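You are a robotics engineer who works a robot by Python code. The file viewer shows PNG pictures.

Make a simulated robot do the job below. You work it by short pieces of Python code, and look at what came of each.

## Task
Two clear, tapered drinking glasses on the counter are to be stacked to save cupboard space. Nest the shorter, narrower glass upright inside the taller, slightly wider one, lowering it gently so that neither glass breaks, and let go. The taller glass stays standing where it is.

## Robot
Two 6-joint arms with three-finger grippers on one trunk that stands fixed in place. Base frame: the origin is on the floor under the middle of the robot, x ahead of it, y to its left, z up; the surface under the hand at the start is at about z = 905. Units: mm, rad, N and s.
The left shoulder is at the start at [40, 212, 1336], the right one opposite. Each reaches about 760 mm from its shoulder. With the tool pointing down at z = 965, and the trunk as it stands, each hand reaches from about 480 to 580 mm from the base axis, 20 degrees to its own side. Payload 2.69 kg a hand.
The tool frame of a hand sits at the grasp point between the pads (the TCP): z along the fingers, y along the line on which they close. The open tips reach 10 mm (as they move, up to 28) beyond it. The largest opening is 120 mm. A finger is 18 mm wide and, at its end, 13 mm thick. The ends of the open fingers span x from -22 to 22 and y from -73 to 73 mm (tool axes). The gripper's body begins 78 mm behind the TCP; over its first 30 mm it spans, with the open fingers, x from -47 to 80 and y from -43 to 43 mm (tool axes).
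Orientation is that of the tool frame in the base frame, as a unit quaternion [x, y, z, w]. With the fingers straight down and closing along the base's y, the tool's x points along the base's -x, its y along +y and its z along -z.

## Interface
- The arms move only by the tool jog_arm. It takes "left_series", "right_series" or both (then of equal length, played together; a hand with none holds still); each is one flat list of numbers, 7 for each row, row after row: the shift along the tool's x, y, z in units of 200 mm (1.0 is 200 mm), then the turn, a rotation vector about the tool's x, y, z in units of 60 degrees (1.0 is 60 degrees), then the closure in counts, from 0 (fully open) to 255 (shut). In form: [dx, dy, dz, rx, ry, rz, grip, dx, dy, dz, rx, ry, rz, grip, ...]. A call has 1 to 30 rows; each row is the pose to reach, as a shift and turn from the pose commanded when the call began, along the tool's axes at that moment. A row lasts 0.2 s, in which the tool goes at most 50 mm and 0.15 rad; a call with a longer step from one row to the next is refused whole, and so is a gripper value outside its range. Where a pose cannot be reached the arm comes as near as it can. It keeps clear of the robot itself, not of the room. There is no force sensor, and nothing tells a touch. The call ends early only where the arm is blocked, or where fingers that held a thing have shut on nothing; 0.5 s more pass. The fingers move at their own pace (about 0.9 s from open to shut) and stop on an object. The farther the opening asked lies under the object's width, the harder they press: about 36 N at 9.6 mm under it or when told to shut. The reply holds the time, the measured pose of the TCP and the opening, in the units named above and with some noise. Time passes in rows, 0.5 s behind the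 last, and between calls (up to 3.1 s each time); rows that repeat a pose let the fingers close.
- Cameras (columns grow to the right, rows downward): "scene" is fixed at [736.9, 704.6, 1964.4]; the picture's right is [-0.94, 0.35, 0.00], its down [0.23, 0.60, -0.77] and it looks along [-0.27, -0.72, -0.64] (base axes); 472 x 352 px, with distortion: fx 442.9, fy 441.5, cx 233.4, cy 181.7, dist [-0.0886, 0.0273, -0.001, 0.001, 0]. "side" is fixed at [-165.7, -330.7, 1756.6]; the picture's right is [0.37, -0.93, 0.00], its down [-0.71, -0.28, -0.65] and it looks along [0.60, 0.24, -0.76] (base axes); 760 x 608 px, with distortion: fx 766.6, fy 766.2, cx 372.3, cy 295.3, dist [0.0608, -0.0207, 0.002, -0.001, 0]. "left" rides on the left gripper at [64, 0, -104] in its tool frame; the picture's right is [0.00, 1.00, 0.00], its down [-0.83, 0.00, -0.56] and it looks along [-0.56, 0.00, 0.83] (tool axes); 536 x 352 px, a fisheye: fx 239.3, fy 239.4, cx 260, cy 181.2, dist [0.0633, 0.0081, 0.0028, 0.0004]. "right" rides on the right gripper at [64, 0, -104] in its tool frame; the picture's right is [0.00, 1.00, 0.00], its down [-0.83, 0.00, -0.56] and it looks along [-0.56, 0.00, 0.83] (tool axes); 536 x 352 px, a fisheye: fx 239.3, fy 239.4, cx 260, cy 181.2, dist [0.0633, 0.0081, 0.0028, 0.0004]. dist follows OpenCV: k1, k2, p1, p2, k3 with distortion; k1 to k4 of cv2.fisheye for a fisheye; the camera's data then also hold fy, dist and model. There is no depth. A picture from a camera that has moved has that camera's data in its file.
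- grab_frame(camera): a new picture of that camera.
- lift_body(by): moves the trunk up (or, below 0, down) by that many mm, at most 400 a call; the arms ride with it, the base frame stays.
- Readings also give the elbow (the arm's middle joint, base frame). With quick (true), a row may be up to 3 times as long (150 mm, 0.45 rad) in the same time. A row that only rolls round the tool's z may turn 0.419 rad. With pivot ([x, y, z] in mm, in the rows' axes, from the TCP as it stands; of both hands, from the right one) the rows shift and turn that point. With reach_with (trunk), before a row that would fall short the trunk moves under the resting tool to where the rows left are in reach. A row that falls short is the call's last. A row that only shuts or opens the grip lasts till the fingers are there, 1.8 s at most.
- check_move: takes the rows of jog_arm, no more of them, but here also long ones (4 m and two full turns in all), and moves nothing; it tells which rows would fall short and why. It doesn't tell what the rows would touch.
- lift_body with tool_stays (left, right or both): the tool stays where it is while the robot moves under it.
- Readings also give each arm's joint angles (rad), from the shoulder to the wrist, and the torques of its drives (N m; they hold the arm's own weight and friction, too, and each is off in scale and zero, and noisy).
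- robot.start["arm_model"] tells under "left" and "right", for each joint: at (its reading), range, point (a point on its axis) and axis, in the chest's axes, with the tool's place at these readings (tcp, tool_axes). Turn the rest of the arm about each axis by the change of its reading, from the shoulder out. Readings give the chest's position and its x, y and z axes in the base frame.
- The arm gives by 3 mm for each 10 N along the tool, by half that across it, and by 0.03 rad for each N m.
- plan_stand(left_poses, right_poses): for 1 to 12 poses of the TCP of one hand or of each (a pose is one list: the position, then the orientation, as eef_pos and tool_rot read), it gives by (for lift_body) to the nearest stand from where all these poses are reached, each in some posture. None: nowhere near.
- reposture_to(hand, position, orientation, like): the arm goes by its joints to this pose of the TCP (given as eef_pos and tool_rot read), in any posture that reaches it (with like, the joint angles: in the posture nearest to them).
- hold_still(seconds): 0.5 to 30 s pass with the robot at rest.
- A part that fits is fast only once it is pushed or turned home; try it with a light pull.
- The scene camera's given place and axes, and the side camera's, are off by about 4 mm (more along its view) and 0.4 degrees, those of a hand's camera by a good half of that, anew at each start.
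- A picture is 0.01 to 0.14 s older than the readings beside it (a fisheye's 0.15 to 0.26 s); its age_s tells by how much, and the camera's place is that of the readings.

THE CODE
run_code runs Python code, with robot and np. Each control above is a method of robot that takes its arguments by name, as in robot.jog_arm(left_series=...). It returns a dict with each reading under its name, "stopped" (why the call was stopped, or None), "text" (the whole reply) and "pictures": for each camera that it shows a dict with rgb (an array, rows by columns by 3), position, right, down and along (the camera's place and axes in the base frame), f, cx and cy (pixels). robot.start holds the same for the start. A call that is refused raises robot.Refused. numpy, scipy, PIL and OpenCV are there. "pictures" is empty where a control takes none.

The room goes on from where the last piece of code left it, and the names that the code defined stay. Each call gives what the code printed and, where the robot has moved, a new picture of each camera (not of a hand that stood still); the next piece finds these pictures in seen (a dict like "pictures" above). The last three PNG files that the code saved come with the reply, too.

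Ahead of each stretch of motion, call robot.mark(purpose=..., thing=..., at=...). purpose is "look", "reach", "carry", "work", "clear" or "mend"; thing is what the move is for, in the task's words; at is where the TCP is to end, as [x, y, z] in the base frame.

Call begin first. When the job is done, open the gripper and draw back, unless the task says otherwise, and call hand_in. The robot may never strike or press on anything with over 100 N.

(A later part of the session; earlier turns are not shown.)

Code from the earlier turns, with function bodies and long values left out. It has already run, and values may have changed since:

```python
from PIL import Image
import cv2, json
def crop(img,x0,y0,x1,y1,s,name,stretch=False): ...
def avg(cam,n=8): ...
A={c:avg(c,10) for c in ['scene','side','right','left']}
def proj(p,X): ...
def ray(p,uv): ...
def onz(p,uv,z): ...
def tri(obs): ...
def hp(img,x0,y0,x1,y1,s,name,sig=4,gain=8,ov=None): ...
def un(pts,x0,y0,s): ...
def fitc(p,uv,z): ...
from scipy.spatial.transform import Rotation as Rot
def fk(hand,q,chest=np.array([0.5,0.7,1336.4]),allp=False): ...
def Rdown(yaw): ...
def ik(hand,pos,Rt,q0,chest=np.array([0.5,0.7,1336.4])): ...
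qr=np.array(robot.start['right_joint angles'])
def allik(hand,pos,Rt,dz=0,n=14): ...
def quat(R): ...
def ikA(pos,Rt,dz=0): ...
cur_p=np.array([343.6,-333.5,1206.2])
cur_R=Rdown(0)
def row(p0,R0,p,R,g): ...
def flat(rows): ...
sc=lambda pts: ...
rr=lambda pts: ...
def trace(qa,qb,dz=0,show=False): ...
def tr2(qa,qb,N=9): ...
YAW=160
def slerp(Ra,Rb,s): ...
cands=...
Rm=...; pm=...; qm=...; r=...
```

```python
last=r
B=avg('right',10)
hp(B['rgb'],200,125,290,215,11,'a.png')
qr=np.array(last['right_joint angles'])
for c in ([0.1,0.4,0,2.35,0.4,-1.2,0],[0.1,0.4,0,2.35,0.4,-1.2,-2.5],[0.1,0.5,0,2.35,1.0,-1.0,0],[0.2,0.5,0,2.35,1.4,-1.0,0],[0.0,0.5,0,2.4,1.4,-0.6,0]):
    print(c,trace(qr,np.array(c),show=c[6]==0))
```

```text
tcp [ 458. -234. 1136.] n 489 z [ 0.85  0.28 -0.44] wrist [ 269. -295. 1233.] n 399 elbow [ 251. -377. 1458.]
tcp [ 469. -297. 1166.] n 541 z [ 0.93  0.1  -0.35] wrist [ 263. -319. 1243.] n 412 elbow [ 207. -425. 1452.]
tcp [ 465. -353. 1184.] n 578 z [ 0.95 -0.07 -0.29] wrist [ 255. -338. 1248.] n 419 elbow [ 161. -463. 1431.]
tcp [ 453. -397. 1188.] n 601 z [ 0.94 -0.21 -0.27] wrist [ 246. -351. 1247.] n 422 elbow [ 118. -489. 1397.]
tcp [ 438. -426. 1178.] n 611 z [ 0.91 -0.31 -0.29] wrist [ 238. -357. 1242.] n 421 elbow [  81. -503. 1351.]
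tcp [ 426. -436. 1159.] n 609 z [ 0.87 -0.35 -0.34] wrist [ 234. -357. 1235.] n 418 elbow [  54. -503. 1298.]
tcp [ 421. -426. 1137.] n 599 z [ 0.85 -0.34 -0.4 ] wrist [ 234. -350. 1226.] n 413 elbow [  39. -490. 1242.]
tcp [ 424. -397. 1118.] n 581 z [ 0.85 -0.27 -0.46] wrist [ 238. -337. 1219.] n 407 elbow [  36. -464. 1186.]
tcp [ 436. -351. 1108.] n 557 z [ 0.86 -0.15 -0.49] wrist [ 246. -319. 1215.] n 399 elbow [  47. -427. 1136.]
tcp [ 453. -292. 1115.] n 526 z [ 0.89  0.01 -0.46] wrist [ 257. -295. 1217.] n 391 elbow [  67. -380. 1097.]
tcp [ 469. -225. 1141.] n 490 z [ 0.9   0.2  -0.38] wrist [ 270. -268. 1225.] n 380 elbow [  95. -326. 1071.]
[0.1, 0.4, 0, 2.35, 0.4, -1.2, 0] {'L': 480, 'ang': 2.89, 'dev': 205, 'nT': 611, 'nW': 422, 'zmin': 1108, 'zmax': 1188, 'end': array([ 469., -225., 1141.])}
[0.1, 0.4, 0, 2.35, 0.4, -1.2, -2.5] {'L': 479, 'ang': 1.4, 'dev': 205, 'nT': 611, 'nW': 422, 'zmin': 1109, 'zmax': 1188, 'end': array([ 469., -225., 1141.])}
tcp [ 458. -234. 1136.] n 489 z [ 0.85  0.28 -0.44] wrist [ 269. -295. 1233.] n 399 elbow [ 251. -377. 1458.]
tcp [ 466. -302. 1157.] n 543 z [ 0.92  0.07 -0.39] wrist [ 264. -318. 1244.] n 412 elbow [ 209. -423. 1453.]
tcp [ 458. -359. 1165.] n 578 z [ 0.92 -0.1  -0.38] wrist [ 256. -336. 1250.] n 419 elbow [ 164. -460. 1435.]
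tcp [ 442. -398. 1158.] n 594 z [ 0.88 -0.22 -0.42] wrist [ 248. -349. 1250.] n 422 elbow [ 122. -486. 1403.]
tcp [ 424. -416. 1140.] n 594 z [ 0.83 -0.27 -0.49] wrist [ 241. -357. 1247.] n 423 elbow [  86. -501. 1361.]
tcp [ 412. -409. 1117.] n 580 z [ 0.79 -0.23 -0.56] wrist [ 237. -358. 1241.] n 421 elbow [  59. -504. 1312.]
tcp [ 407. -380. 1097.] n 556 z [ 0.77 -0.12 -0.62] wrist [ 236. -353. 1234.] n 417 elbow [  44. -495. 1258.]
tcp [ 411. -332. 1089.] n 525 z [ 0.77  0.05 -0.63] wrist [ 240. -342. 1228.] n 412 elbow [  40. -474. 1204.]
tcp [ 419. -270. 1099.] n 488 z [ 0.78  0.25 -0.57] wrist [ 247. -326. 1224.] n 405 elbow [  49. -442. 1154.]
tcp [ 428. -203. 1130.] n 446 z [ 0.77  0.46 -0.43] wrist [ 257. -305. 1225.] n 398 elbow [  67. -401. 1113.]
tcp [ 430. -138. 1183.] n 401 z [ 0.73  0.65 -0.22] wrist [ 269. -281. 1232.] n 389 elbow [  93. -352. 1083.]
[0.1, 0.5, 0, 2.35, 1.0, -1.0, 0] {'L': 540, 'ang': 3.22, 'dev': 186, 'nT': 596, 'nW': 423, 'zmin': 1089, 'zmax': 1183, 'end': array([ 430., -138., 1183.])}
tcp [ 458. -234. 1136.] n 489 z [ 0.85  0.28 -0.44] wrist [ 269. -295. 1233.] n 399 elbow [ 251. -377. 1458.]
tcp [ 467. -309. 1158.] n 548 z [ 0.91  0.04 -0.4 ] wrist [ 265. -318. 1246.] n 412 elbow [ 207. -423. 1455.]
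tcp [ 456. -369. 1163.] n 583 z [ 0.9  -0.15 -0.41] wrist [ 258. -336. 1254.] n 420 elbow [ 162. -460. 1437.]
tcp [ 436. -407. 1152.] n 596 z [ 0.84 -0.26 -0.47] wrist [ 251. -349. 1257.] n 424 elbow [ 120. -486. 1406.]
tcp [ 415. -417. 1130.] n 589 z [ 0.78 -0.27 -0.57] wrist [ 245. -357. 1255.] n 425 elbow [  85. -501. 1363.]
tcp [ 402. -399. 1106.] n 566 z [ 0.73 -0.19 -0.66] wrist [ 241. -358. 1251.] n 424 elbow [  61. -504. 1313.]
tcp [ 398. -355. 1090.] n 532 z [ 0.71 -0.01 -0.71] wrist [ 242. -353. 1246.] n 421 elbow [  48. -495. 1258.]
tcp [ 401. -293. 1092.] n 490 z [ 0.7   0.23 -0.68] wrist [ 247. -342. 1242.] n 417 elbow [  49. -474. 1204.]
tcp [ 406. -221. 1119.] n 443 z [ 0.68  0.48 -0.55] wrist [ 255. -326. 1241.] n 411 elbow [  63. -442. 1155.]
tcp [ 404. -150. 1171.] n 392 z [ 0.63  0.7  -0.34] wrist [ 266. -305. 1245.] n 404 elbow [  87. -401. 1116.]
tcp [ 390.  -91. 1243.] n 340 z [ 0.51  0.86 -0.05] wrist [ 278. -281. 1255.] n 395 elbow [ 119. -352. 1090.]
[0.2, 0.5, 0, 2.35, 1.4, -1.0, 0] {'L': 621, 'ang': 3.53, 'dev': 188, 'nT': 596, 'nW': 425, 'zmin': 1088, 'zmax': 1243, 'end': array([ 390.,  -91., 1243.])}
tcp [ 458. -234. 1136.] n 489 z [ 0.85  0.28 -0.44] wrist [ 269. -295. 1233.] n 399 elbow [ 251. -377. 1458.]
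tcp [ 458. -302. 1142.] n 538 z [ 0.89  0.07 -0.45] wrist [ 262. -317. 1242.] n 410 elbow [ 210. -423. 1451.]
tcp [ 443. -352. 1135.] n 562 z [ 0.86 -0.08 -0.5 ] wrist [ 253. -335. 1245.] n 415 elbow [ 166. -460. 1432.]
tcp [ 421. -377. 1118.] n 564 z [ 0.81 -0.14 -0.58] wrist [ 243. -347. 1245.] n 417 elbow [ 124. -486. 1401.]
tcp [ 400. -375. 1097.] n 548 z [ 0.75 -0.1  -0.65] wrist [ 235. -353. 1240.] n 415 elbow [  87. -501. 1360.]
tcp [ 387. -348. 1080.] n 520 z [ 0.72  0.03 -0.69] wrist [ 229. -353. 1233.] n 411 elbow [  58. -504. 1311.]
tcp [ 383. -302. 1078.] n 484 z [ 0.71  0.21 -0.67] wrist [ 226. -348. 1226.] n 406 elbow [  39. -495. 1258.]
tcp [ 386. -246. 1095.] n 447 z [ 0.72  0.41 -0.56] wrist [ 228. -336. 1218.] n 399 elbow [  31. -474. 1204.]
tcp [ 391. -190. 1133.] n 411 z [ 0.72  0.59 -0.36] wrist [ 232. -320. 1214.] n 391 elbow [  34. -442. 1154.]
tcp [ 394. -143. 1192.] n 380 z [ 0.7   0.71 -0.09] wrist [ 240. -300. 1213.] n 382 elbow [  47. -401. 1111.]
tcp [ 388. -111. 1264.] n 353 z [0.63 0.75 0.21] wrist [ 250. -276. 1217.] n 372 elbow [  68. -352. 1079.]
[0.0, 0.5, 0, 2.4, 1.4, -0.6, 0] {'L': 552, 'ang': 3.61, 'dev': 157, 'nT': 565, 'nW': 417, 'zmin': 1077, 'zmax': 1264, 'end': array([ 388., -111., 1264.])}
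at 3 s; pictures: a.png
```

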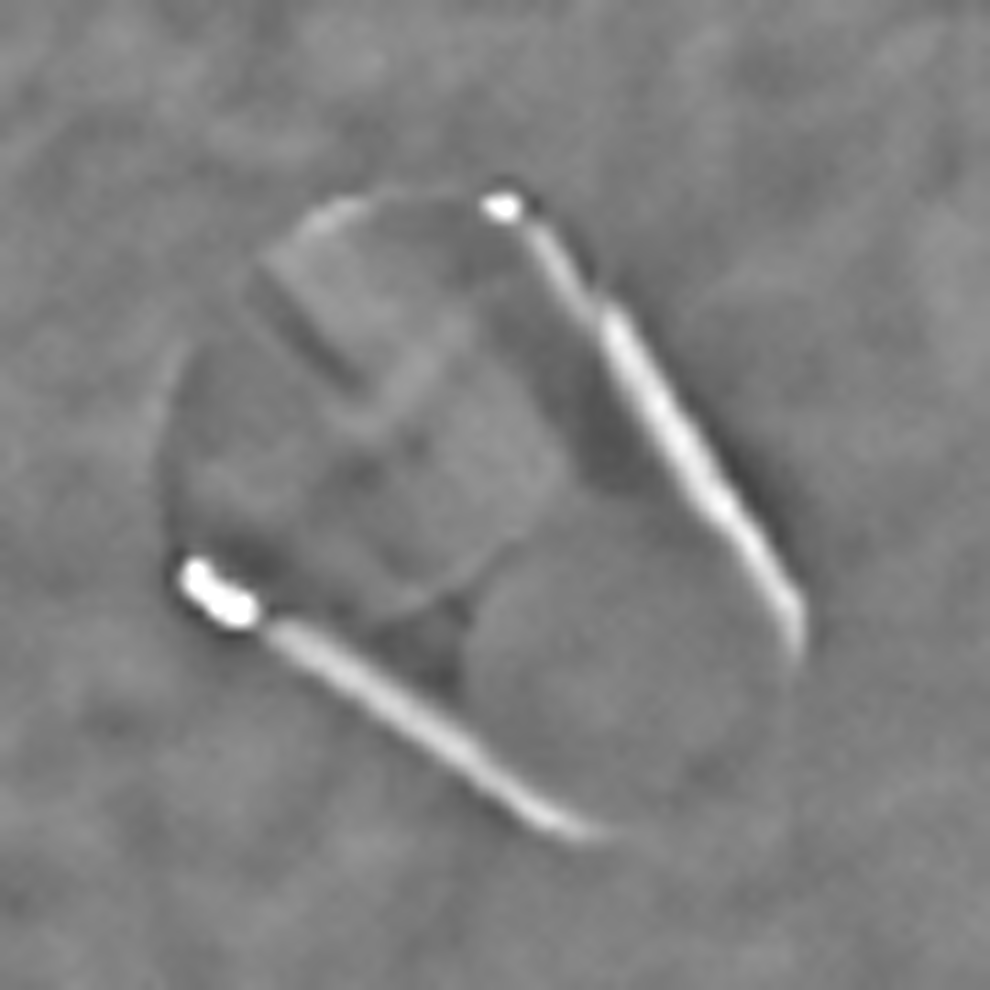

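```python
S_rim_B=un([(400,190),(335,213),(265,258),(195,340),(162,450),(170,530),(195,577),(240,610),(380,615),(470,580),(530,520),(590,310),(545,240),(502,207)],200,125,11)
S_bot_B=un([(806,620),(803,665),(795,730),(740,795),(660,833),(590,840),(540,828)],200,125,11)
S_in_B=un([(465,680),(478,605),(520,548),(610,497),(700,780),(770,690),(500,765)],200,125,11)
for z in (985,990,995,1000): print('rim',z,fitc(B,S_rim_B,z))
for z in (900,905,910,915): print('bot',z,fitc(B,S_bot_B,z),fitc(B,S_in_B,z))
from scipy.interpolate import PchipInterpolator, CubicSpline
cur_p=np.array(pm); cur_R=Rm.copy()
def align(R,z):
    z=z/np.linalg.norm(z); a=np.cross(R[:,2],z); s=np.linalg.norm(a)
    return R if s<1e-9 else Rot.from_rotvec(a/s*np.arctan2(s,R[:,2]@z)).as_matrix()@R
pg=np.array([553,-124,1075.]); qg,_=ik('right',pg,Rdown(YAW),[1.19,-0.18,0,0.66,-0.07,-1.85,-2.65])
def mkpath(q1mid=(-0.45,-0.35)):
    K=np.array([[0,*qr[[0,1,3]]],[5,q1mid[0],1.87,2.35],[9,q1mid[1],1.27,2.35],[15,0.12,0.40,2.33],[22,0.58,-0.06,1.88],[30,*qg[[0,1,3]]]])
    sp=PchipInterpolator(K[:,0],K[:,1:]); out=[]; q=qr.copy()
    des=PchipInterpolator([0,15,22,30],[cur_p,[475,-215,1140],[520,-170,1112],pg])
    for i in range(1,31):
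        qq=np.zeros(7); qq[[0,1,3]]=sp(i); w=fk('right',qq,allp=True)[2][5]
        R=align(slerp(cur_R,Rdown(YAW),max(0,(i-12)/18)),des(i)-w); p=w+220.4*R[:,2]
        if i==30: p,R=pg,Rdown(YAW)
        s=q.copy(); s[[0,1,3]]=qq[[0,1,3]]; q,e=ik('right',p,R,s); out.append((p,R,q,e))
    return out
path=mkpath(); pp,RR=cur_p,cur_R
for p,R,q,e in path:
    print(p.round(),q,round(e,1),round(np.linalg.norm(p-pp)),round(Rot.from_matrix(RR.T@R).magnitude(),3),fk('right',q,allp=True)[2][3].round(),fk('right',q,allp=True)[2][5].round()); pp,RR=p,R
print(robot.check_move(right_series=flat([row(cur_p,cur_R,p,R,0) for p,R,q,e in path]))['text'])
```

```text
rim 985 (array([ 567.5, -117. ,   32.3]), np.float64(0.86))
rim 990 (array([ 564.2, -120.3,   31.6]), np.float64(0.85))
rim 995 (array([ 560.8, -123.7,   31. ]), np.float64(0.83))
rim 1000 (array([ 557.4, -127.1,   30.3]), np.float64(0.81))
bot 900 (array([ 566.5, -117.7,   27.5]), np.float64(0.62)) (array([ 572.5, -113.8,   27.8]), np.float64(0.62))
bot 905 (array([ 564. , -120.2,   27.1]), np.float64(0.61)) (array([ 569.9, -116.4,   27.3]), np.float64(0.61))
bot 910 (array([ 561.5, -122.7,   26.7]), np.float64(0.6)) (array([ 567.4, -119. ,   26.9]), np.float64(0.6))
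bot 915 (array([ 559. , -125.2,   26.2]), np.float64(0.59)) (array([ 564.8, -121.5,   26.5]), np.float64(0.59))
[ 447. -239. 1142.] [-0.8   2.41  0.    2.34 -0.57 -0.79 -0.07] 0.0 14 0.102 [ 217. -407. 1468.] [ 271. -310. 1255.]
[ 437. -244. 1152.] [-0.68  2.28  0.    2.34 -0.51 -0.59 -0.19] 0.0 15 0.063 [ 182. -434. 1467.] [ 270. -322. 1273.]
[ 428. -249. 1160.] [-0.58  2.15  0.    2.35 -0.38 -0.44 -0.4 ] 0.0 13 0.035 [ 151. -457. 1455.] [ 266. -333. 1283.]
[ 422. -253. 1165.] [-0.5   2.01  0.    2.35 -0.17 -0.35 -0.69] 0.0 9 0.027 [ 125. -477. 1432.] [ 260. -343. 1286.]
[ 418. -256. 1167.] [-0.45  1.87  0.    2.35  0.03 -0.31 -0.99] 0.0 5 0.04 [ 103. -491. 1402.] [ 254. -350. 1281.]
[ 416. -257. 1166.] [-0.42  1.72  0.    2.35  0.15 -0.31 -1.22] 0.0 2 0.057 [  84. -501. 1366.] [ 247. -355. 1268.]
[ 415. -256. 1163.] [-0.4   1.58  0.    2.35  0.19 -0.31 -1.39] 0.0 3 0.066 [  67. -504. 1328.] [ 240. -356. 1253.]
[ 415. -255. 1160.] [-0.38  1.42  0.    2.35  0.27 -0.33 -1.6 ] 0.0 4 0.067 [  50. -501. 1285.] [ 234. -355. 1236.]
[ 416. -252. 1156.] [-0.35  1.27  0.    2.35  0.35 -0.36 -1.81] 0.0 4 0.058 [  36. -491. 1245.] [ 229. -350. 1222.]
[ 420. -248. 1154.] [-0.3   1.12  0.    2.35  0.47 -0.42 -2.04] 0.0 6 0.043 [  29. -475. 1205.] [ 229. -342. 1212.]
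[ 428. -242. 1151.] [-0.23  0.95  0.    2.35  0.56 -0.53 -2.24] 0.0 10 0.033 [  29. -450. 1165.] [ 233. -330. 1206.]
[ 439. -234. 1149.] [-0.14  0.79  0.    2.34  0.59 -0.67 -2.38] 0.0 14 0.035 [  39. -420. 1129.] [ 242. -315. 1204.]
[ 451. -227. 1146.] [-0.05  0.64  0.    2.34  0.57 -0.85 -2.47] 0.0 15 0.05 [  56. -387. 1100.] [ 253. -299. 1208.]
[ 463. -220. 1144.] [ 0.04  0.51  0.    2.34  0.52 -1.03 -2.53] 0.0 13 0.066 [  78. -354. 1082.] [ 264. -283. 1216.]
[ 471. -216. 1142.] [ 0.12  0.4   0.    2.33  0.46 -1.2  -2.58] 0.0 10 0.071 [ 100. -325. 1072.] [ 275. -269. 1227.]
[ 479. -211. 1139.] [ 0.19  0.31  0.    2.31  0.4  -1.34 -2.62] 0.0 9 0.065 [ 120. -301. 1068.] [ 286. -258. 1236.]
[ 488. -205. 1134.] [ 0.26  0.23  0.    2.27  0.35 -1.45 -2.67] 0.0 12 0.062 [ 139. -277. 1067.] [ 301. -247. 1243.]
[ 498. -198. 1128.] [ 0.32  0.15  0.    2.21  0.29 -1.53 -2.72] 0.0 14 0.065 [ 158. -254. 1070.] [ 317. -237. 1249.]
[ 508. -190. 1120.] [ 0.38  0.08  0.    2.14  0.23 -1.61 -2.76] 0.0 15 0.071 [ 175. -234. 1076.] [ 336. -226. 1254.]
[ 517. -182. 1113.] [ 0.45  0.02  0.    2.06  0.17 -1.67 -2.79] 0.0 14 0.078 [ 192. -217. 1084.] [ 356. -215. 1260.]
[ 524. -175. 1106.] [ 0.51 -0.03  0.    1.97  0.11 -1.74 -2.81] 0.0 12 0.086 [ 208. -203. 1095.] [ 376. -205. 1266.]
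[ 528. -168. 1101.] [ 0.58 -0.06  0.    1.88  0.07 -1.81 -2.81] 0.0 9 0.094 [ 224. -194. 1107.] [ 396. -197. 1275.]
[ 531. -163. 1098.] [ 0.65 -0.08  0.    1.78  0.04 -1.88 -2.81] 0.0 7 0.098 [ 239. -187. 1121.] [ 416. -189. 1284.]
[ 534. -157. 1095.] [ 0.72 -0.11  0.    1.66  0.   -1.93 -2.8 ] 0.0 7 0.1 [ 254. -181. 1137.] [ 438. -180. 1292.]
[ 537. -151. 1092.] [ 0.8  -0.12  0.    1.53 -0.03 -1.97 -2.79] 0.0 7 0.1 [ 268. -175. 1153.] [ 460. -170. 1297.]
[ 540. -146. 1089.] [ 0.87 -0.14  0.    1.38 -0.06 -1.99 -2.77] 0.0 7 0.096 [ 281. -170. 1172.] [ 483. -160. 1301.]
[ 543. -140. 1086.] [ 0.95 -0.16  0.    1.21 -0.08 -1.99 -2.74] 0.0 7 0.089 [ 292. -166. 1191.] [ 504. -149. 1303.]
[ 547. -135. 1083.] [ 1.03 -0.17  0.    1.04 -0.09 -1.97 -2.71] 0.0 7 0.077 [ 302. -163. 1212.] [ 524. -139. 1302.]
[ 550. -129. 1080.] [ 1.11 -0.17  0.    0.85 -0.09 -1.92 -2.68] 0.0 7 0.062 [ 311. -161. 1233.] [ 540. -130. 1300.]
[ 553. -124. 1075.] [ 1.19 -0.18  0.    0.66 -0.07 -1.85 -2.65] 0.0 8 0.045 [ 319. -160. 1255.] [ 553. -124. 1295.]
every row is in reach
at 3 s; pictures: scene, side
```

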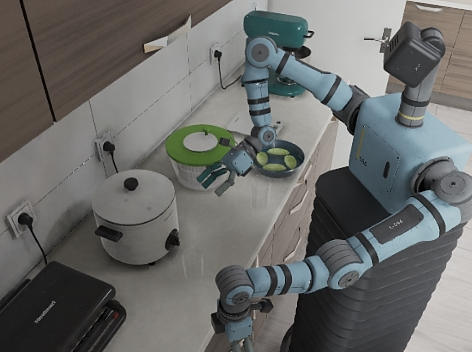

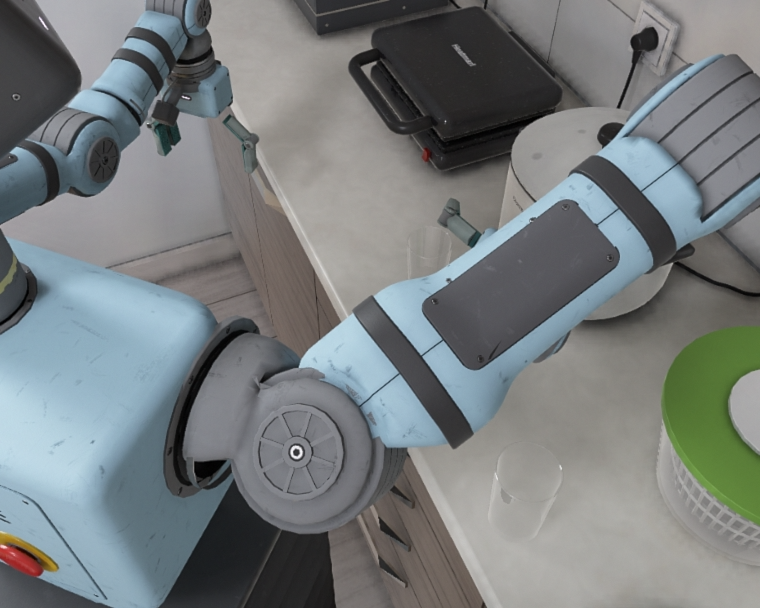

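```python
def circ(c,r,ax=(0,0,1),n=120):
    ax=np.array(ax,float); ax/=np.linalg.norm(ax); a=np.cross(ax,[1,0,0.3]); a/=np.linalg.norm(a); b=np.cross(ax,a); t=np.linspace(0,2*np.pi,n,endpoint=False)
    return np.array(c,float)+r*(np.cos(t)[:,None]*a+np.sin(t)[:,None]*b)
def show(p,x0,y0,x1,y1,s,name,ov=(),stretch=False):
    c=p['rgb'][y0:y1,x0:x1].astype(np.float32)
    if stretch:
        lo,hi=np.percentile(c,1),np.percentile(c,99.7); c=np.clip((c-lo)/(hi-lo),0,1)*255
    c=cv2.resize(c.astype(np.uint8),None,fx=s,fy=s,interpolation=cv2.INTER_CUBIC)
    for X,col in ov:
        for u,v in proj(p,X): cv2.circle(c,(int(round((u-x0+.5)*s-.5)),int(round((v-y0+.5)*s-.5))),1,col,-1)
    Image.fromarray(c).save(name)
ql=np.array(last['left_joint angles']); _,_,pl=fk('left',ql,allp=True); e=pl[3]; fa=pl[5]-pl[4]; fa/=np.linalg.norm(fa)
ov=[(circ(e+[0,-42,0],45,(0,1,0)),(255,0,0)),(circ(e+[0,42,0],45,(0,1,0)),(255,0,0)),(circ(pl[4],40,fa),(0,255,0)),(circ(pl[4]+60*fa,40,fa),(0,255,0))]
show(A['side'],0,0,280,260,4,'a.png',ov)
show(A['scene'],200,190,440,352,5,'b.png',ov)
rimT=circ([250,-337,1014],36)
def clear(q,dz=0):
    _,_,P_=fk('right',q,np.array([0.5,0.7,1336.4+dz]),True); u=P_[5]-P_[4]; u/=np.linalg.norm(u)
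    seg=P_[4]+np.linspace(-50,160,22)[:,None]*u
    return round(np.linalg.norm(rimT-P_[3],axis=1).min()),round(np.linalg.norm(rimT[None]-seg[:,None],axis=2).min())
print([clear(q) for p,R,q,e in path])
```

```text
[(456, 243), (461, 261), (457, 272), (445, 274), (427, 269), (404, 256), (379, 239), (351, 223), (324, 208), (295, 195), (261, 180), (223, 161), (185, 139), (152, 116), (128, 97), (112, 86), (104, 82), (104, 88), (110, 99), (120, 114), (132, 130), (144, 145), (157, 161), (172, 178), (189, 196), (207, 213), (226, 231), (246, 249), (266, 266), (286, 282)]
at 3 s; pictures: a.png, b.png
```

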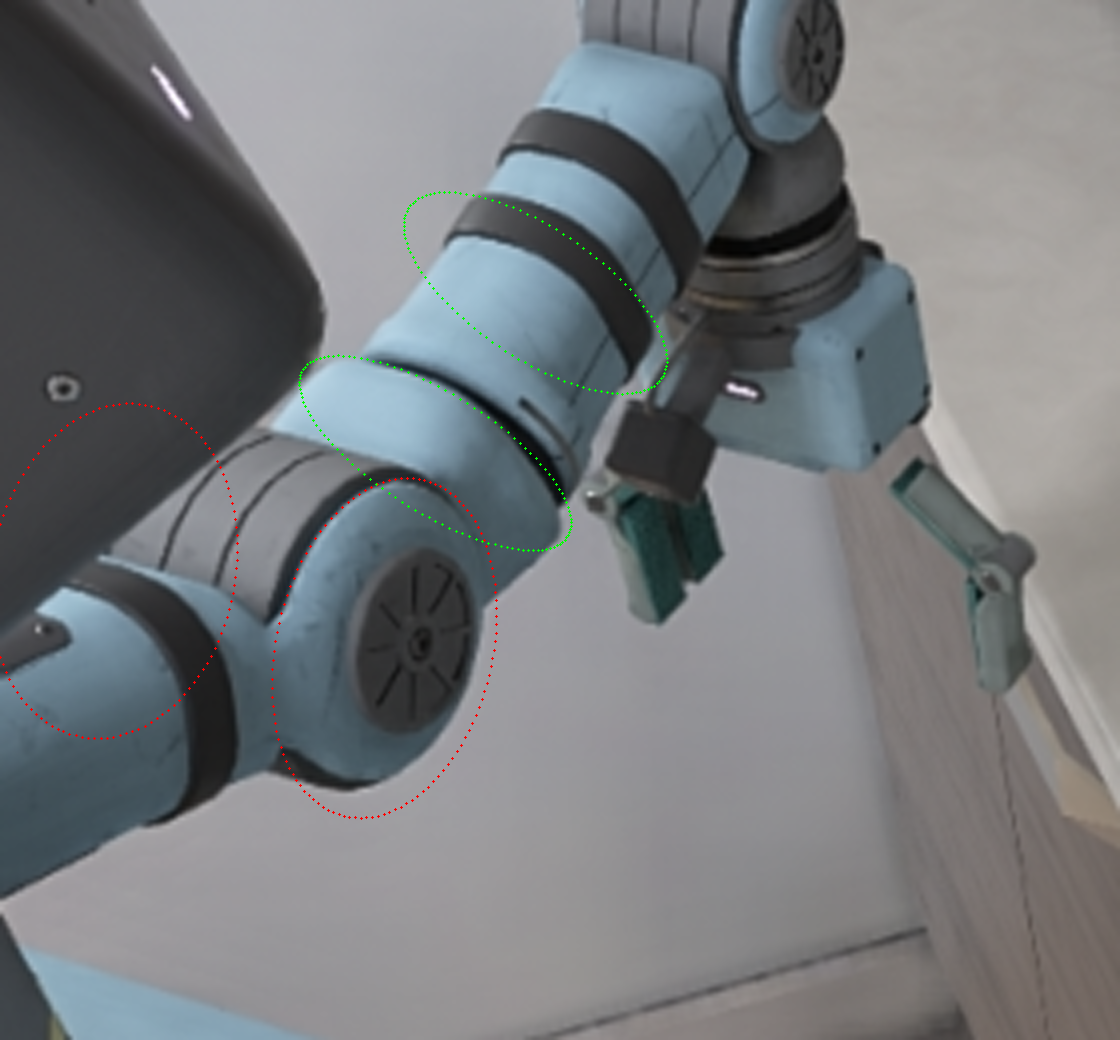

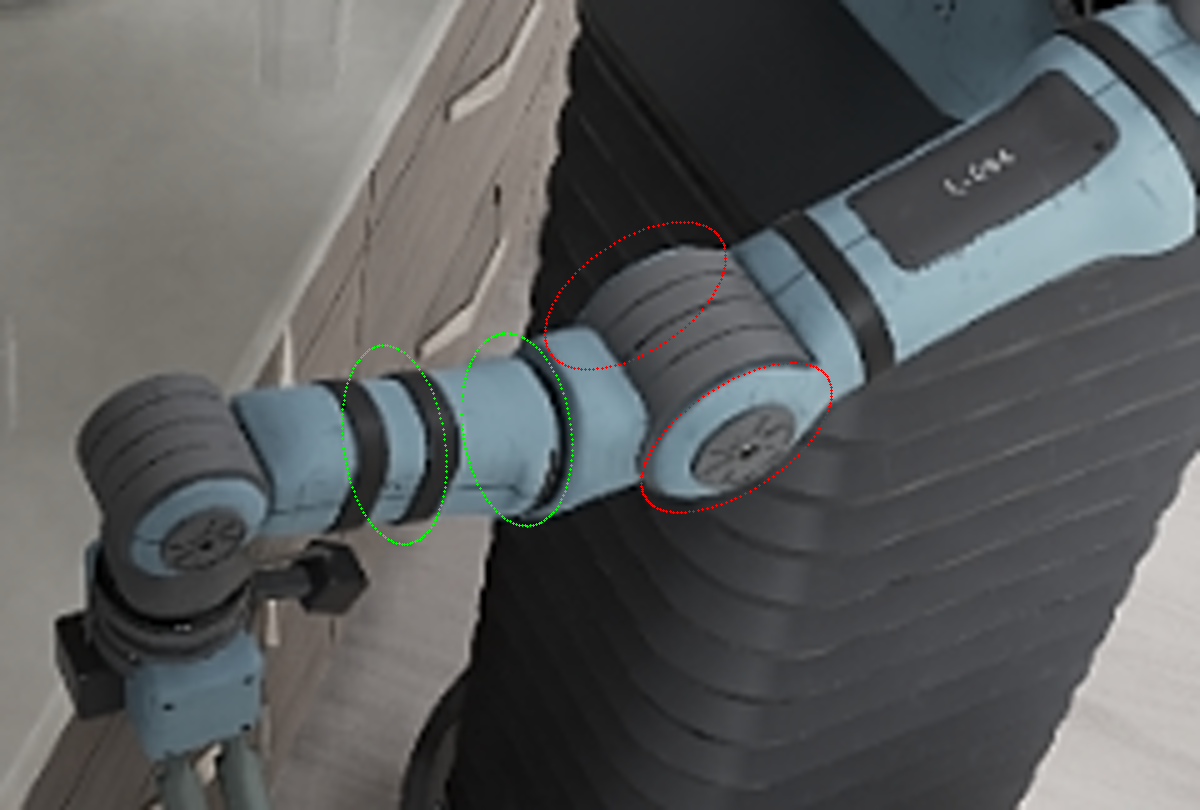

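```python
pg=np.array([561,-120,1108.]); qg,_=ik('right',pg,Rdown(YAW),[1.19,-0.18,0,0.66,-0.07,-1.85,-2.65])
def mkpath():
    K=np.array([[0,*qr[[0,1,3]]],[5,-0.45,1.87,2.35],[9,-0.35,1.27,2.35],[15,0.02,0.40,2.35],[19,0.28,0.04,2.22],[23,0.62,-0.10,1.82],[30,*qg[[0,1,3]]]])
    sp=PchipInterpolator(K[:,0],K[:,1:]); out=[]; q=qr.copy()
    des=PchipInterpolator([0,15,23,30],[cur_p,[475,-215,1140],[540,-155,1125],pg])
    for i in range(1,31):
        qq=np.zeros(7); qq[[0,1,3]]=sp(i); w=fk('right',qq,allp=True)[2][5]
        R=align(slerp(cur_R,Rdown(YAW),max(0,(i-12)/18)),des(i)-w); p=w+220.4*R[:,2]
        if i==30: p,R=pg,Rdown(YAW)
        s=q.copy(); s[[0,1,3]]=qq[[0,1,3]]; q,e=ik('right',p,R,s); out.append((p,R,q,e))
    return out
path=mkpath(); pp,RR=cur_p,cur_R
for p,R,q,e in path:
    print(p.round(),q,round(e,1),round(np.linalg.norm(p-pp)),round(Rot.from_matrix(RR.T@R).magnitude(),3),clear(q)); pp,RR=p,R
G=[0]*10+list(np.linspace(20,245,12))+[245]*8
rows=flat([row(cur_p,cur_R,p,R,g) for (p,R,q,e),g in zip(path,G)])
print(robot.check_move(right_series=rows)['text'])
```

```text
[ 447. -239. 1142.] [-0.8   2.41  0.    2.34 -0.57 -0.79 -0.07] 0.0 14 0.102 (456, 243)
[ 437. -244. 1152.] [-0.68  2.28  0.    2.34 -0.51 -0.59 -0.19] 0.0 15 0.063 (461, 261)
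[ 428. -249. 1160.] [-0.58  2.15  0.    2.35 -0.38 -0.44 -0.4 ] 0.0 13 0.035 (457, 272)
[ 422. -253. 1165.] [-0.5   2.01  0.    2.35 -0.17 -0.35 -0.69] 0.0 9 0.027 (445, 274)
[ 418. -256. 1167.] [-0.45  1.87  0.    2.35  0.03 -0.31 -0.99] 0.0 5 0.04 (427, 269)
[ 416. -257. 1166.] [-0.42  1.72  0.    2.35  0.15 -0.31 -1.22] 0.0 2 0.057 (404, 256)
[ 415. -256. 1163.] [-0.4   1.58  0.    2.35  0.19 -0.31 -1.39] 0.0 3 0.066 (379, 240)
[ 415. -255. 1160.] [-0.38  1.42  0.    2.35  0.28 -0.33 -1.61] 0.0 4 0.067 (351, 223)
[ 416. -252. 1156.] [-0.35  1.27  0.    2.35  0.35 -0.36 -1.81] 0.0 4 0.058 (324, 208)
[ 419. -248. 1154.] [-0.31  1.12  0.    2.35  0.44 -0.41 -2.02] 0.0 6 0.048 (296, 195)
[ 425. -242. 1151.] [-0.25  0.96  0.    2.35  0.51 -0.49 -2.2 ] 0.0 9 0.041 (265, 179)
[ 434. -236. 1149.] [-0.19  0.81  0.    2.35  0.53 -0.61 -2.34] 0.0 11 0.04 (232, 162)
[ 445. -229. 1147.] [-0.12  0.66  0.    2.35  0.51 -0.74 -2.44] 0.0 13 0.045 (201, 142)
[ 456. -223. 1145.] [-0.05  0.52  0.    2.35  0.46 -0.88 -2.51] 0.0 13 0.053 (173, 124)
[ 465. -218. 1143.] [ 0.02  0.4   0.    2.35  0.4  -1.03 -2.57] 0.0 11 0.061 (151, 110)
[ 474. -212. 1141.] [ 0.08  0.29  0.    2.34  0.33 -1.15 -2.63] 0.0 11 0.056 (136, 101)
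[ 484. -205. 1139.] [ 0.14  0.19  0.    2.31  0.27 -1.24 -2.69] 0.0 13 0.049 (128, 98)
[ 496. -197. 1137.] [ 0.21  0.1   0.    2.27  0.21 -1.33 -2.74] 0.0 14 0.051 (126, 102)
[ 506. -189. 1134.] [ 0.28  0.04  0.    2.22  0.16 -1.42 -2.78] 0.0 14 0.06 (127, 108)
[ 517. -179. 1132.] [ 0.36 -0.01  0.    2.15  0.14 -1.5  -2.8 ] 0.0 15 0.072 (129, 117)
[ 530. -170. 1127.] [ 0.44 -0.05  0.    2.06  0.11 -1.58 -2.81] 0.0 17 0.084 (135, 129)
[ 541. -160. 1121.] [ 0.53 -0.08  0.    1.94  0.08 -1.65 -2.81] 0.0 16 0.099 (144, 144)
[ 549. -153. 1114.] [ 0.62 -0.1   0.    1.82  0.05 -1.73 -2.8 ] 0.0 13 0.116 (157, 160)
[ 554. -147. 1109.] [ 0.71 -0.12  0.    1.68  0.02 -1.81 -2.79] 0.0 9 0.126 (173, 179)
[ 556. -141. 1105.] [ 0.81 -0.13  0.    1.53 -0.01 -1.88 -2.77] 0.0 7 0.129 (192, 200)
[ 557. -137. 1103.] [ 0.9  -0.15  0.    1.36 -0.04 -1.93 -2.75] 0.0 5 0.126 (214, 222)
[ 558. -132. 1104.] [ 1.   -0.16  0.    1.17 -0.06 -1.96 -2.72] 0.0 4 0.115 (239, 245)
[ 559. -128. 1106.] [ 1.11 -0.17  0.    0.97 -0.07 -1.95 -2.69] 0.0 5 0.099 (264, 268)
[ 560. -124. 1107.] [ 1.21 -0.18  0.    0.75 -0.06 -1.91 -2.66] 0.0 5 0.078 (292, 291)
[ 561. -120. 1108.] [ 1.32 -0.18  0.    0.51 -0.05 -1.84 -2.63] 0.0 4 0.053 (319, 314)
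every row is in reach
at 3 s; pictures: scene, side
```

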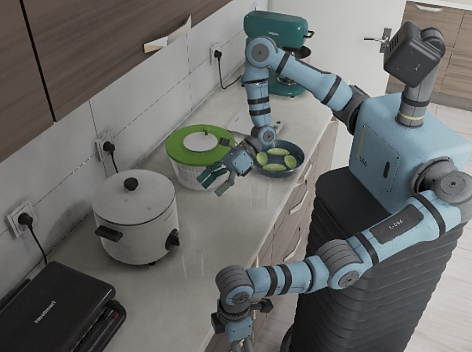

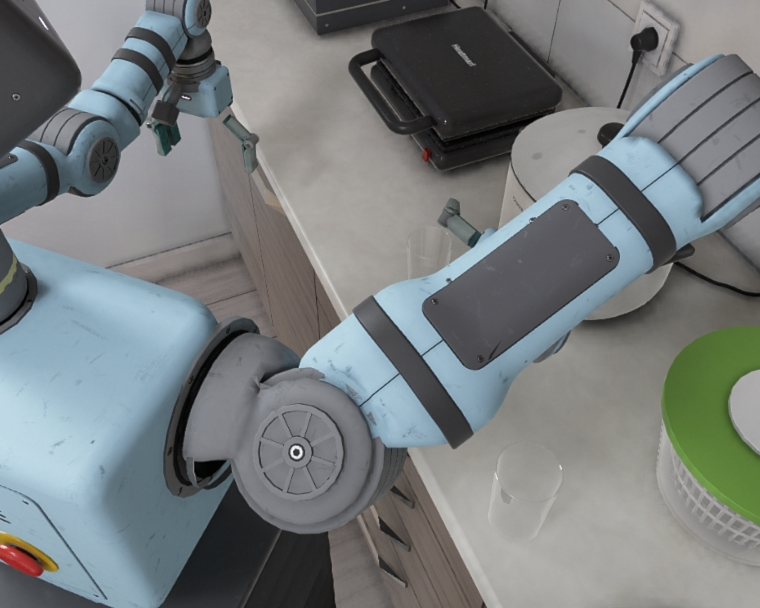

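```python
robot.mark(purpose='reach',thing='shorter glass',at=[float(x) for x in pg])
last=robot.jog_arm(right_series=rows); print(last['text'],last['stopped'])
```

```text
clock: 9.1
left_eef_pos: [552.1, 212.4, 1047.8]
left_tool_rot: [-0.001, 1.0, 0.0, 0.0]
left_width: 119.9
left_joint angles: [1.108, 0.0, 0.0, 0.738, 0.0, -1.847, 0.0]
left_joint torques: [15.69, 1.77, -0.24, 6.28, 0.28, -0.12, -0.05]
left_elbow: [317.3, 211.6, 1230.6]
right_eef_pos: [561.1, -120.0, 1108.0]
right_tool_rot: [0.985, -0.173, -0.003, 0.002]
right_width: 5.0
right_joint angles: [1.337, -0.18, 0.0, 0.48, -0.044, -1.826, -2.63]
right_joint torques: [17.45, -0.21, 0.45, 7.11, -0.02, -0.06, -0.05]
right_elbow: [327.6, -160.6, 1298.2]
right joints allow a turn about the tool's z of: [5.585, -0.349]
trunk travel left (down, up): [-462.0, 36.0]
chest position: [1.5, 0.2, 1337.5]
chest axes: [[1.0, 0.0, -0.0003], [0.0, 1.0, -0.0002], [0.0003, 0.0002, 1.0]] None
at 9 s; pictures: scene, right, side
```

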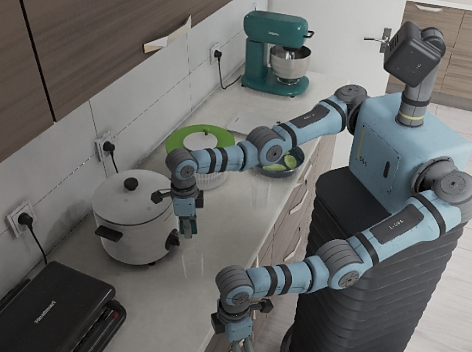

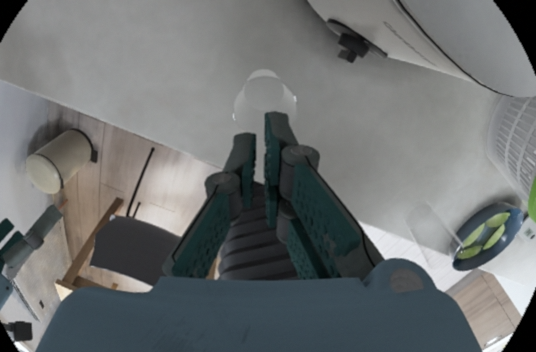

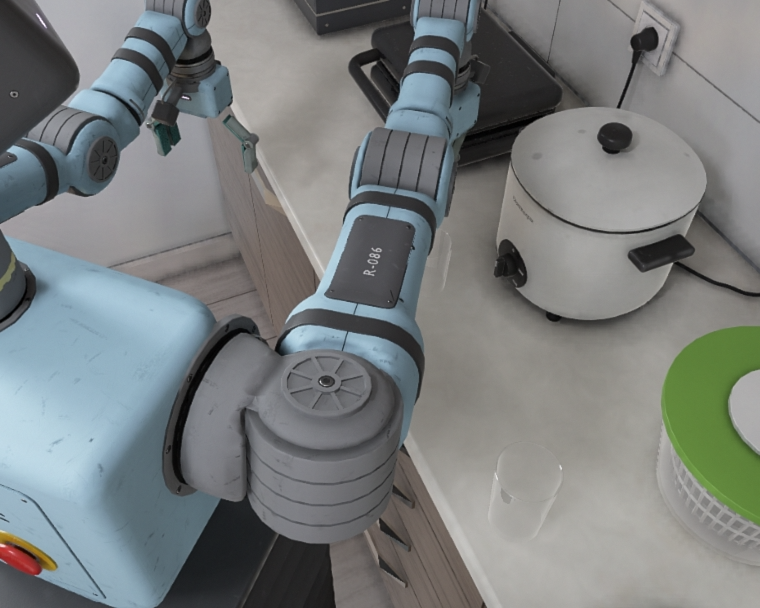

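```python
cur_p=pg.copy(); cur_R=Rdown(YAW)
C=avg('right',12); Cs=avg('scene',10); Cl=avg('left',6); Cd=avg('side',8)
print({k:v for k,v in C.items() if k!='rgb'})
hp(C['rgb'],220,55,310,145,11,'a.png',gain=5)
Cb=dict(C); Cb['rgb']=255*(C['rgb']/255)**0.6
show(Cb,190,95,340,235,7,'b.png')
hp(C['rgb'],390,185,480,285,10,'c.png',gain=6)
```

```text
{'position': array([ 621.1, -140.2, 1211.9]), 'right': array([-0.34, -0.94,  0.  ]), 'down': array([-0.78,  0.28,  0.56]), 'along': array([-0.53,  0.19, -0.83]), 'f': 239.3, 'cx': 260.0, 'cy': 181.2, 'fy': 239.4, 'dist': array([0.06, 0.01, 0.  , 0.  ]), 'model': 'fisheye', 'age_s': 0.237}
at 9 s; pictures: a.png, b.png, c.png
```

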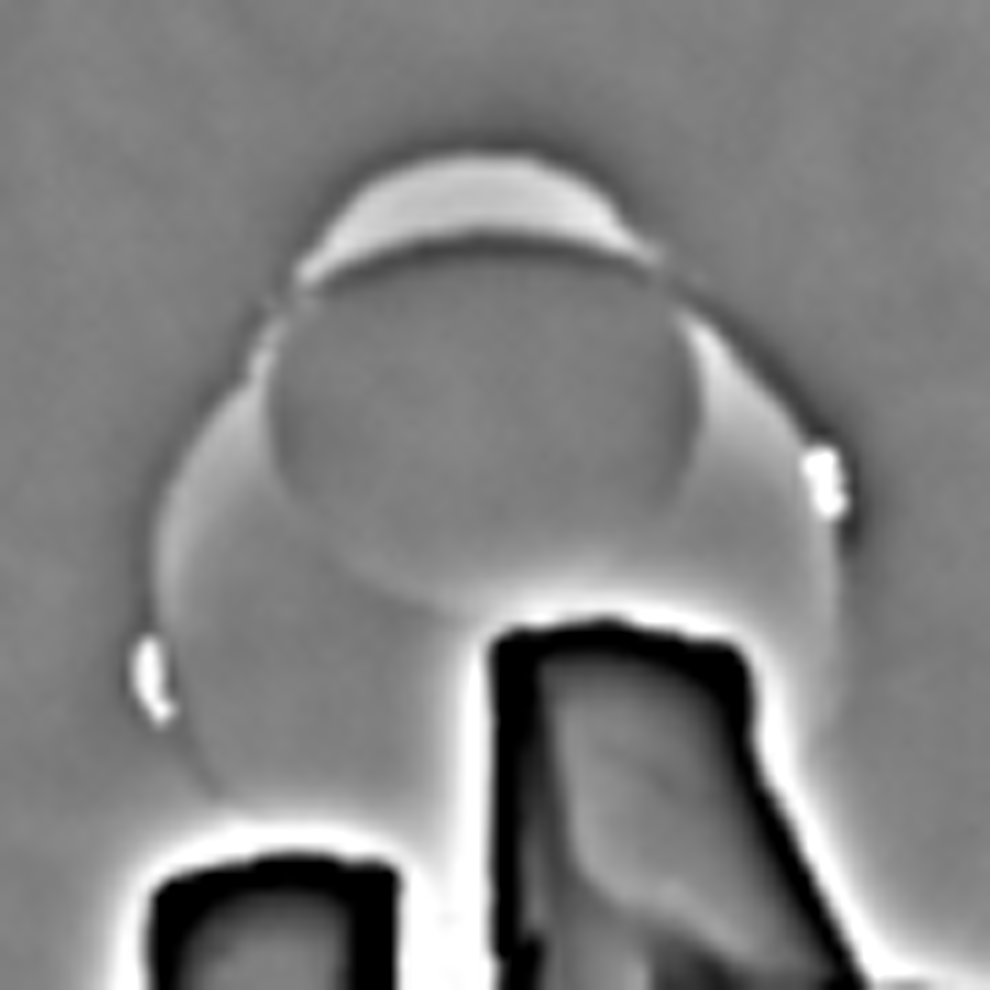

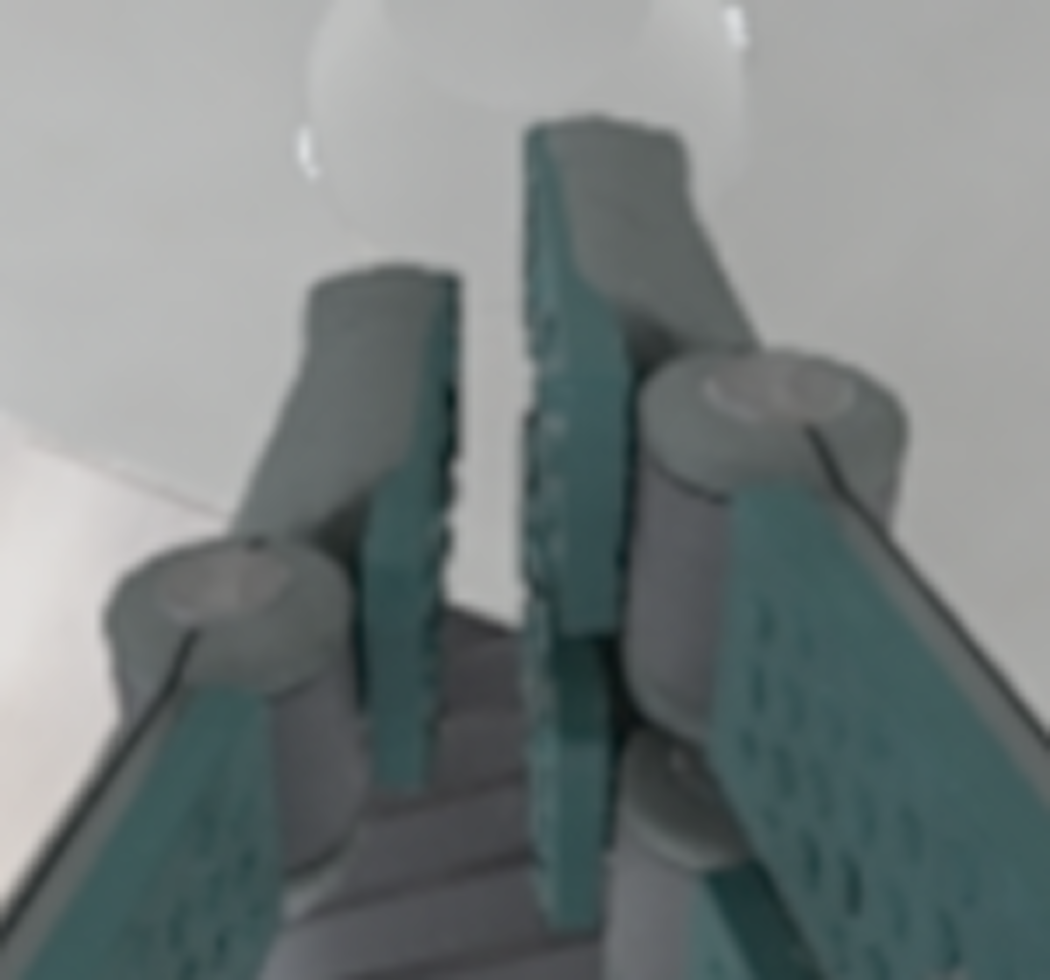

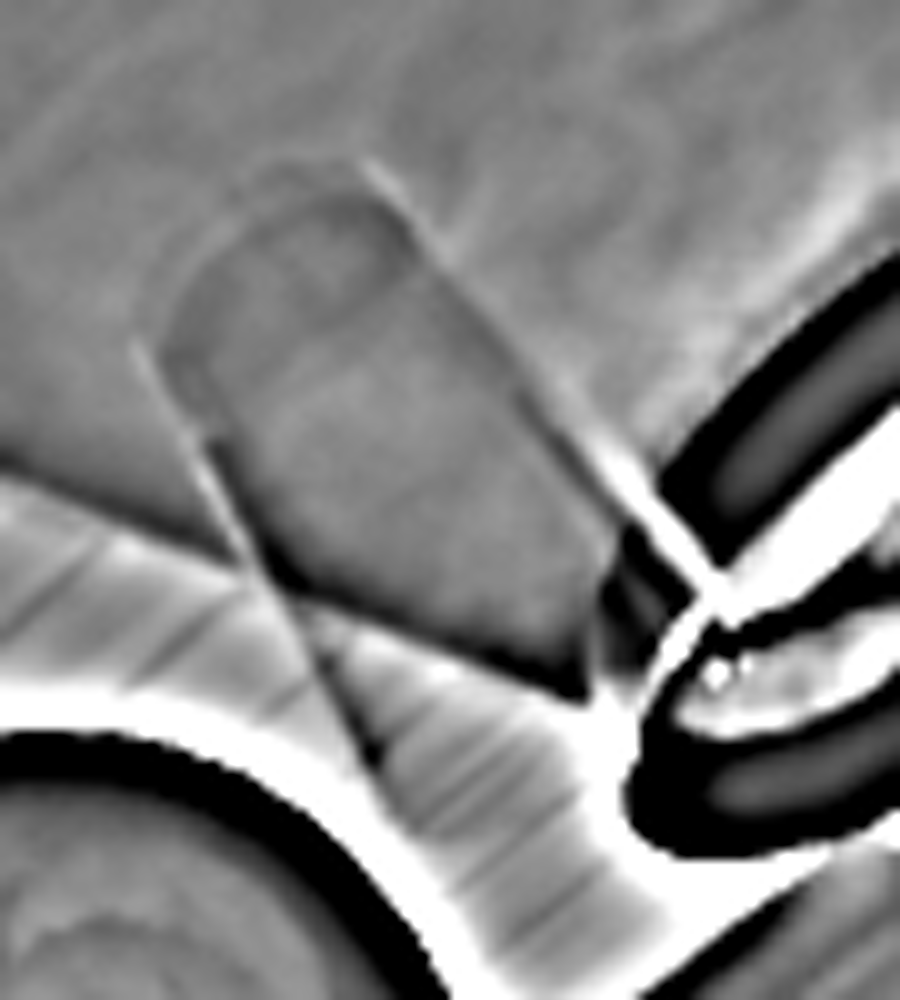

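```python
np.set_printoptions(precision=4,suppress=True,linewidth=150)
def intool(p,pos,R): return R.T@(p['position']-pos), R.T@np.stack([p['right'],p['down'],p['along']],1)
def pose(r): return np.array(r['right_eef_pos']),Rot.from_quat(r['right_tool_rot']).as_matrix()
g=robot.grab_frame(camera='right'); print(g.keys())
print(intool(robot.start['pictures']['right'],*pose(robot.start)))
print(intool(C,*pose(last)))
print(intool(B,np.array([456.8,-235.1,1134.5]),Rot.from_quat([0.846,-0.064,0.489,-0.202]).as_matrix()))
tg,Rg=intool(robot.start['pictures']['right'],*pose(robot.start)); t2,R2=intool(C,*pose(last)); tg=(tg+t2)/2; Rg=Rot.from_matrix(np.stack([Rg,R2])).mean().as_matrix()
def toolpose(p):
    Rc=np.stack([p['right'],p['down'],p['along']],1); R=Rc@Rg.T; return p['position']-R@tg,R
a=np.radians(34); Rn=np.array([[0,1,0],[-np.cos(a),0,-np.sin(a)],[-np.sin(a),0,np.cos(a)]]).T; tn=np.array([64,0,-104.])
def recam(p,t,Rc,tool=False):
    pos,R=(np.zeros(3),np.eye(3)) if tool else toolpose(p)
    o=dict(p); o['position']=pos+R@t; M=R@Rc; o['right'],o['down'],o['along']=M.T; return o
S_rim_C=un([(150,680),(152,570),(178,475),(240,385),(295,300),(380,252),(490,235),(590,243),(670,285),(760,370),(823,480),(843,590),(838,700),(215,795)],220,55,11)
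S_rim_C=S_rim_C[[0,1,2,3,9,10,11,12,13]]
S_in_C=un([(268,400),(290,490),(345,560),(440,610),(680,500),(704,410),(690,335),(280,335)],220,55,11)
S_bot_C=un([(300,268),(345,208),(410,165),(490,153),(560,168),(615,210)],220,55,11)
S_arc_C=un([(310,288),(380,250),(490,232),(590,241),(650,265)],220,55,11)
for name,(t,Rc) in dict(given=(tg,Rg),nom=(tn,Rn)).items():
    print(name)
    for z in (985,990,995,1000): print('rim',z,fitc(recam(B,t,Rc),S_rim_B,z),fitc(recam(C,t,Rc),S_rim_C,z),fitc(recam(C,t,Rc),S_arc_C,z))
    for z in (905,912): print('bot',z,fitc(recam(B,t,Rc),S_bot_B,z),fitc(recam(C,t,Rc),S_bot_C,z),'in',fitc(recam(B,t,Rc),S_in_B,z),fitc(recam(C,t,Rc),S_in_C,z))
```

```text
dict_keys(['stopped', 'text', 'taken', 'pictures'])
(array([  64.5   ,    1.6072, -103.597 ]), array([[ 0.0054, -0.8312, -0.5559],
       [ 1.    ,  0.0036,  0.0043],
       [-0.0017, -0.5559,  0.8312]]))
(array([  62.7494,   -0.9364, -104.2347]), array([[ 0.0034, -0.8315, -0.5555],
       [ 1.    ,  0.0035,  0.001 ],
       [ 0.0011, -0.5557,  0.8315]]))
(array([  63.9756,   -0.1956, -102.7923]), array([[ 0.003 , -0.8319, -0.5548],
       [ 1.    ,  0.0011,  0.0038],
       [-0.0025, -0.5548,  0.8319]]))
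given
rim 985 (array([ 567.5, -117. ,   32.3]), np.float64(0.86)) (array([ 552.7, -121.8,   31.1]), np.float64(0.4)) (array([ 557.7, -123.4,   29.2]), np.float64(0.1))
rim 990 (array([ 564.2, -120.3,   31.6]), np.float64(0.85)) (array([ 554.2, -122.2,   30.4]), np.float64(0.39)) (array([ 559.1, -123.8,   28.6]), np.float64(0.1))
rim 995 (array([ 560.8, -123.7,   31. ]), np.float64(0.83)) (array([ 555.7, -122.6,   29.7]), np.float64(0.38)) (array([ 560.5, -124.2,   27.9]), np.float64(0.1))
rim 1000 (array([ 557.4, -127.1,   30.3]), np.float64(0.81)) (array([ 557.2, -123. ,   29.1]), np.float64(0.37)) (array([ 561.9, -124.5,   27.3]), np.float64(0.09))
bot 905 (array([ 564. , -120.2,   27.1]), np.float64(0.61)) (array([ 561., -124.,   22.]), np.float64(0.15)) in (array([ 569.9, -116.4,   27.3]), np.float64(0.61)) (array([ 553.5, -122.4,   25.2]), np.float64(0.18))
bot 912 (array([ 560.5, -123.7,   26.5]), np.float64(0.6)) (array([ 562.4, -124.4,   21.5]), np.float64(0.15)) in (array([ 566.3, -120. ,   26.7]), np.float64(0.6)) (array([ 555. , -122.8,   24.6]), np.float64(0.18))
nom
rim 985 (array([ 566.6, -115.7,   32.3]), np.float64(0.84)) (array([ 552.3, -120.9,   31.2]), np.float64(0.4)) (array([ 557.3, -122.6,   29.2]), np.float64(0.1))
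rim 990 (array([ 563.2, -119.1,   31.7]), np.float64(0.82)) (array([ 553.8, -121.3,   30.5]), np.float64(0.39)) (array([ 558.8, -122.9,   28.6]), np.float64(0.1))
rim 995 (array([ 559.9, -122.5,   31. ]), np.float64(0.81)) (array([ 555.3, -121.7,   29.8]), np.float64(0.38)) (array([ 560.2, -123.3,   27.9]), np.float64(0.1))
rim 1000 (array([ 556.5, -125.9,   30.3]), np.float64(0.79)) (array([ 556.8, -122.1,   29.1]), np.float64(0.37)) (array([ 561.6, -123.7,   27.3]), np.float64(0.09))
bot 905 (array([ 562.7, -118.7,   27.1]), np.float64(0.62)) (array([ 560.3, -123. ,   22.1]), np.float64(0.15)) in (array([ 568.5, -114.9,   27.3]), np.float64(0.62)) (array([ 552.8, -121.3,   25.2]), np.float64(0.18))
bot 912 (array([ 559.3, -122.2,   26.5]), np.float64(0.61)) (array([ 561.7, -123.4,   21.6]), np.float64(0.15)) in (array([ 564.9, -118.5,   26.8]), np.float64(0.6)) (array([ 554.3, -121.8,   24.6]), np.float64(0.18))
at 9 s; pictures: none, as the robot has not moved
```

```python
np.set_printoptions(precision=2,suppress=True,linewidth=150)
for i in range(3): print(robot.grab_frame(camera='right')['pictures']['right']['position'])
Ct=recam(C,tn,Rn,True)
def onx(p,uv,x):
    d=ray(p,uv); t=(x-p['position'][0])/d[:,0]; return p['position']+d*t[:,None]
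f=lambda pts:un(pts,190,95,7)
print('near finger: pad tip, tip mid, tip back, back1, back2, knuckle c, knuckle out, knuckle in, pad top')
print(onx(Ct,f([(527,130),(595,117),(682,137),(692,205),(760,345),(780,388),(908,425),(640,405),(530,370)]),22))
print('single')
print(onx(Ct,f([(460,277),(400,264),(312,287),(303,360),(230,535),(225,585),(103,615),(350,595),(450,540)]),9))
At=recam(A['right'],tn,Rn,True)
Ab=dict(A['right']); Ab['rgb']=255*(Ab['rgb']/255)**0.6
show(Ab,345,115,475,260,7,'a.png'); show(Ab,55,135,175,260,8,'b.png')
show(Cs,160,185,215,290,10,'c.png')
```

```text
[ 621.1 -140.2 1211.9]
[ 621.1 -140.2 1211.9]
[ 621.1 -140.2 1211.9]
near finger: pad tip, tip mid, tip back, back1, back2, knuckle c, knuckle out, knuckle in, pad top
[[ 22.     2.74  26.87]
 [ 22.     8.42  30.51]
 [ 22.    15.13  25.44]
 [ 22.    14.26   9.7 ]
 [ 22.    15.85 -13.99]
 [ 22.    16.2  -19.69]
 [ 22.    22.7  -24.  ]
 [ 22.     8.08 -21.95]
 [ 22.     2.11 -17.61]]
single
[[  9.    -2.78  27.07]
 [  9.    -7.97  30.01]
 [  9.   -15.09  25.13]
 [  9.   -14.44  11.01]
 [  9.   -16.61 -14.4 ]
 [  9.   -16.15 -20.15]
 [  9.   -23.06 -23.37]
 [  9.    -8.5  -21.25]
 [  9.    -2.68 -15.05]]
at 9 s; pictures: a.png, b.png, c.png
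```

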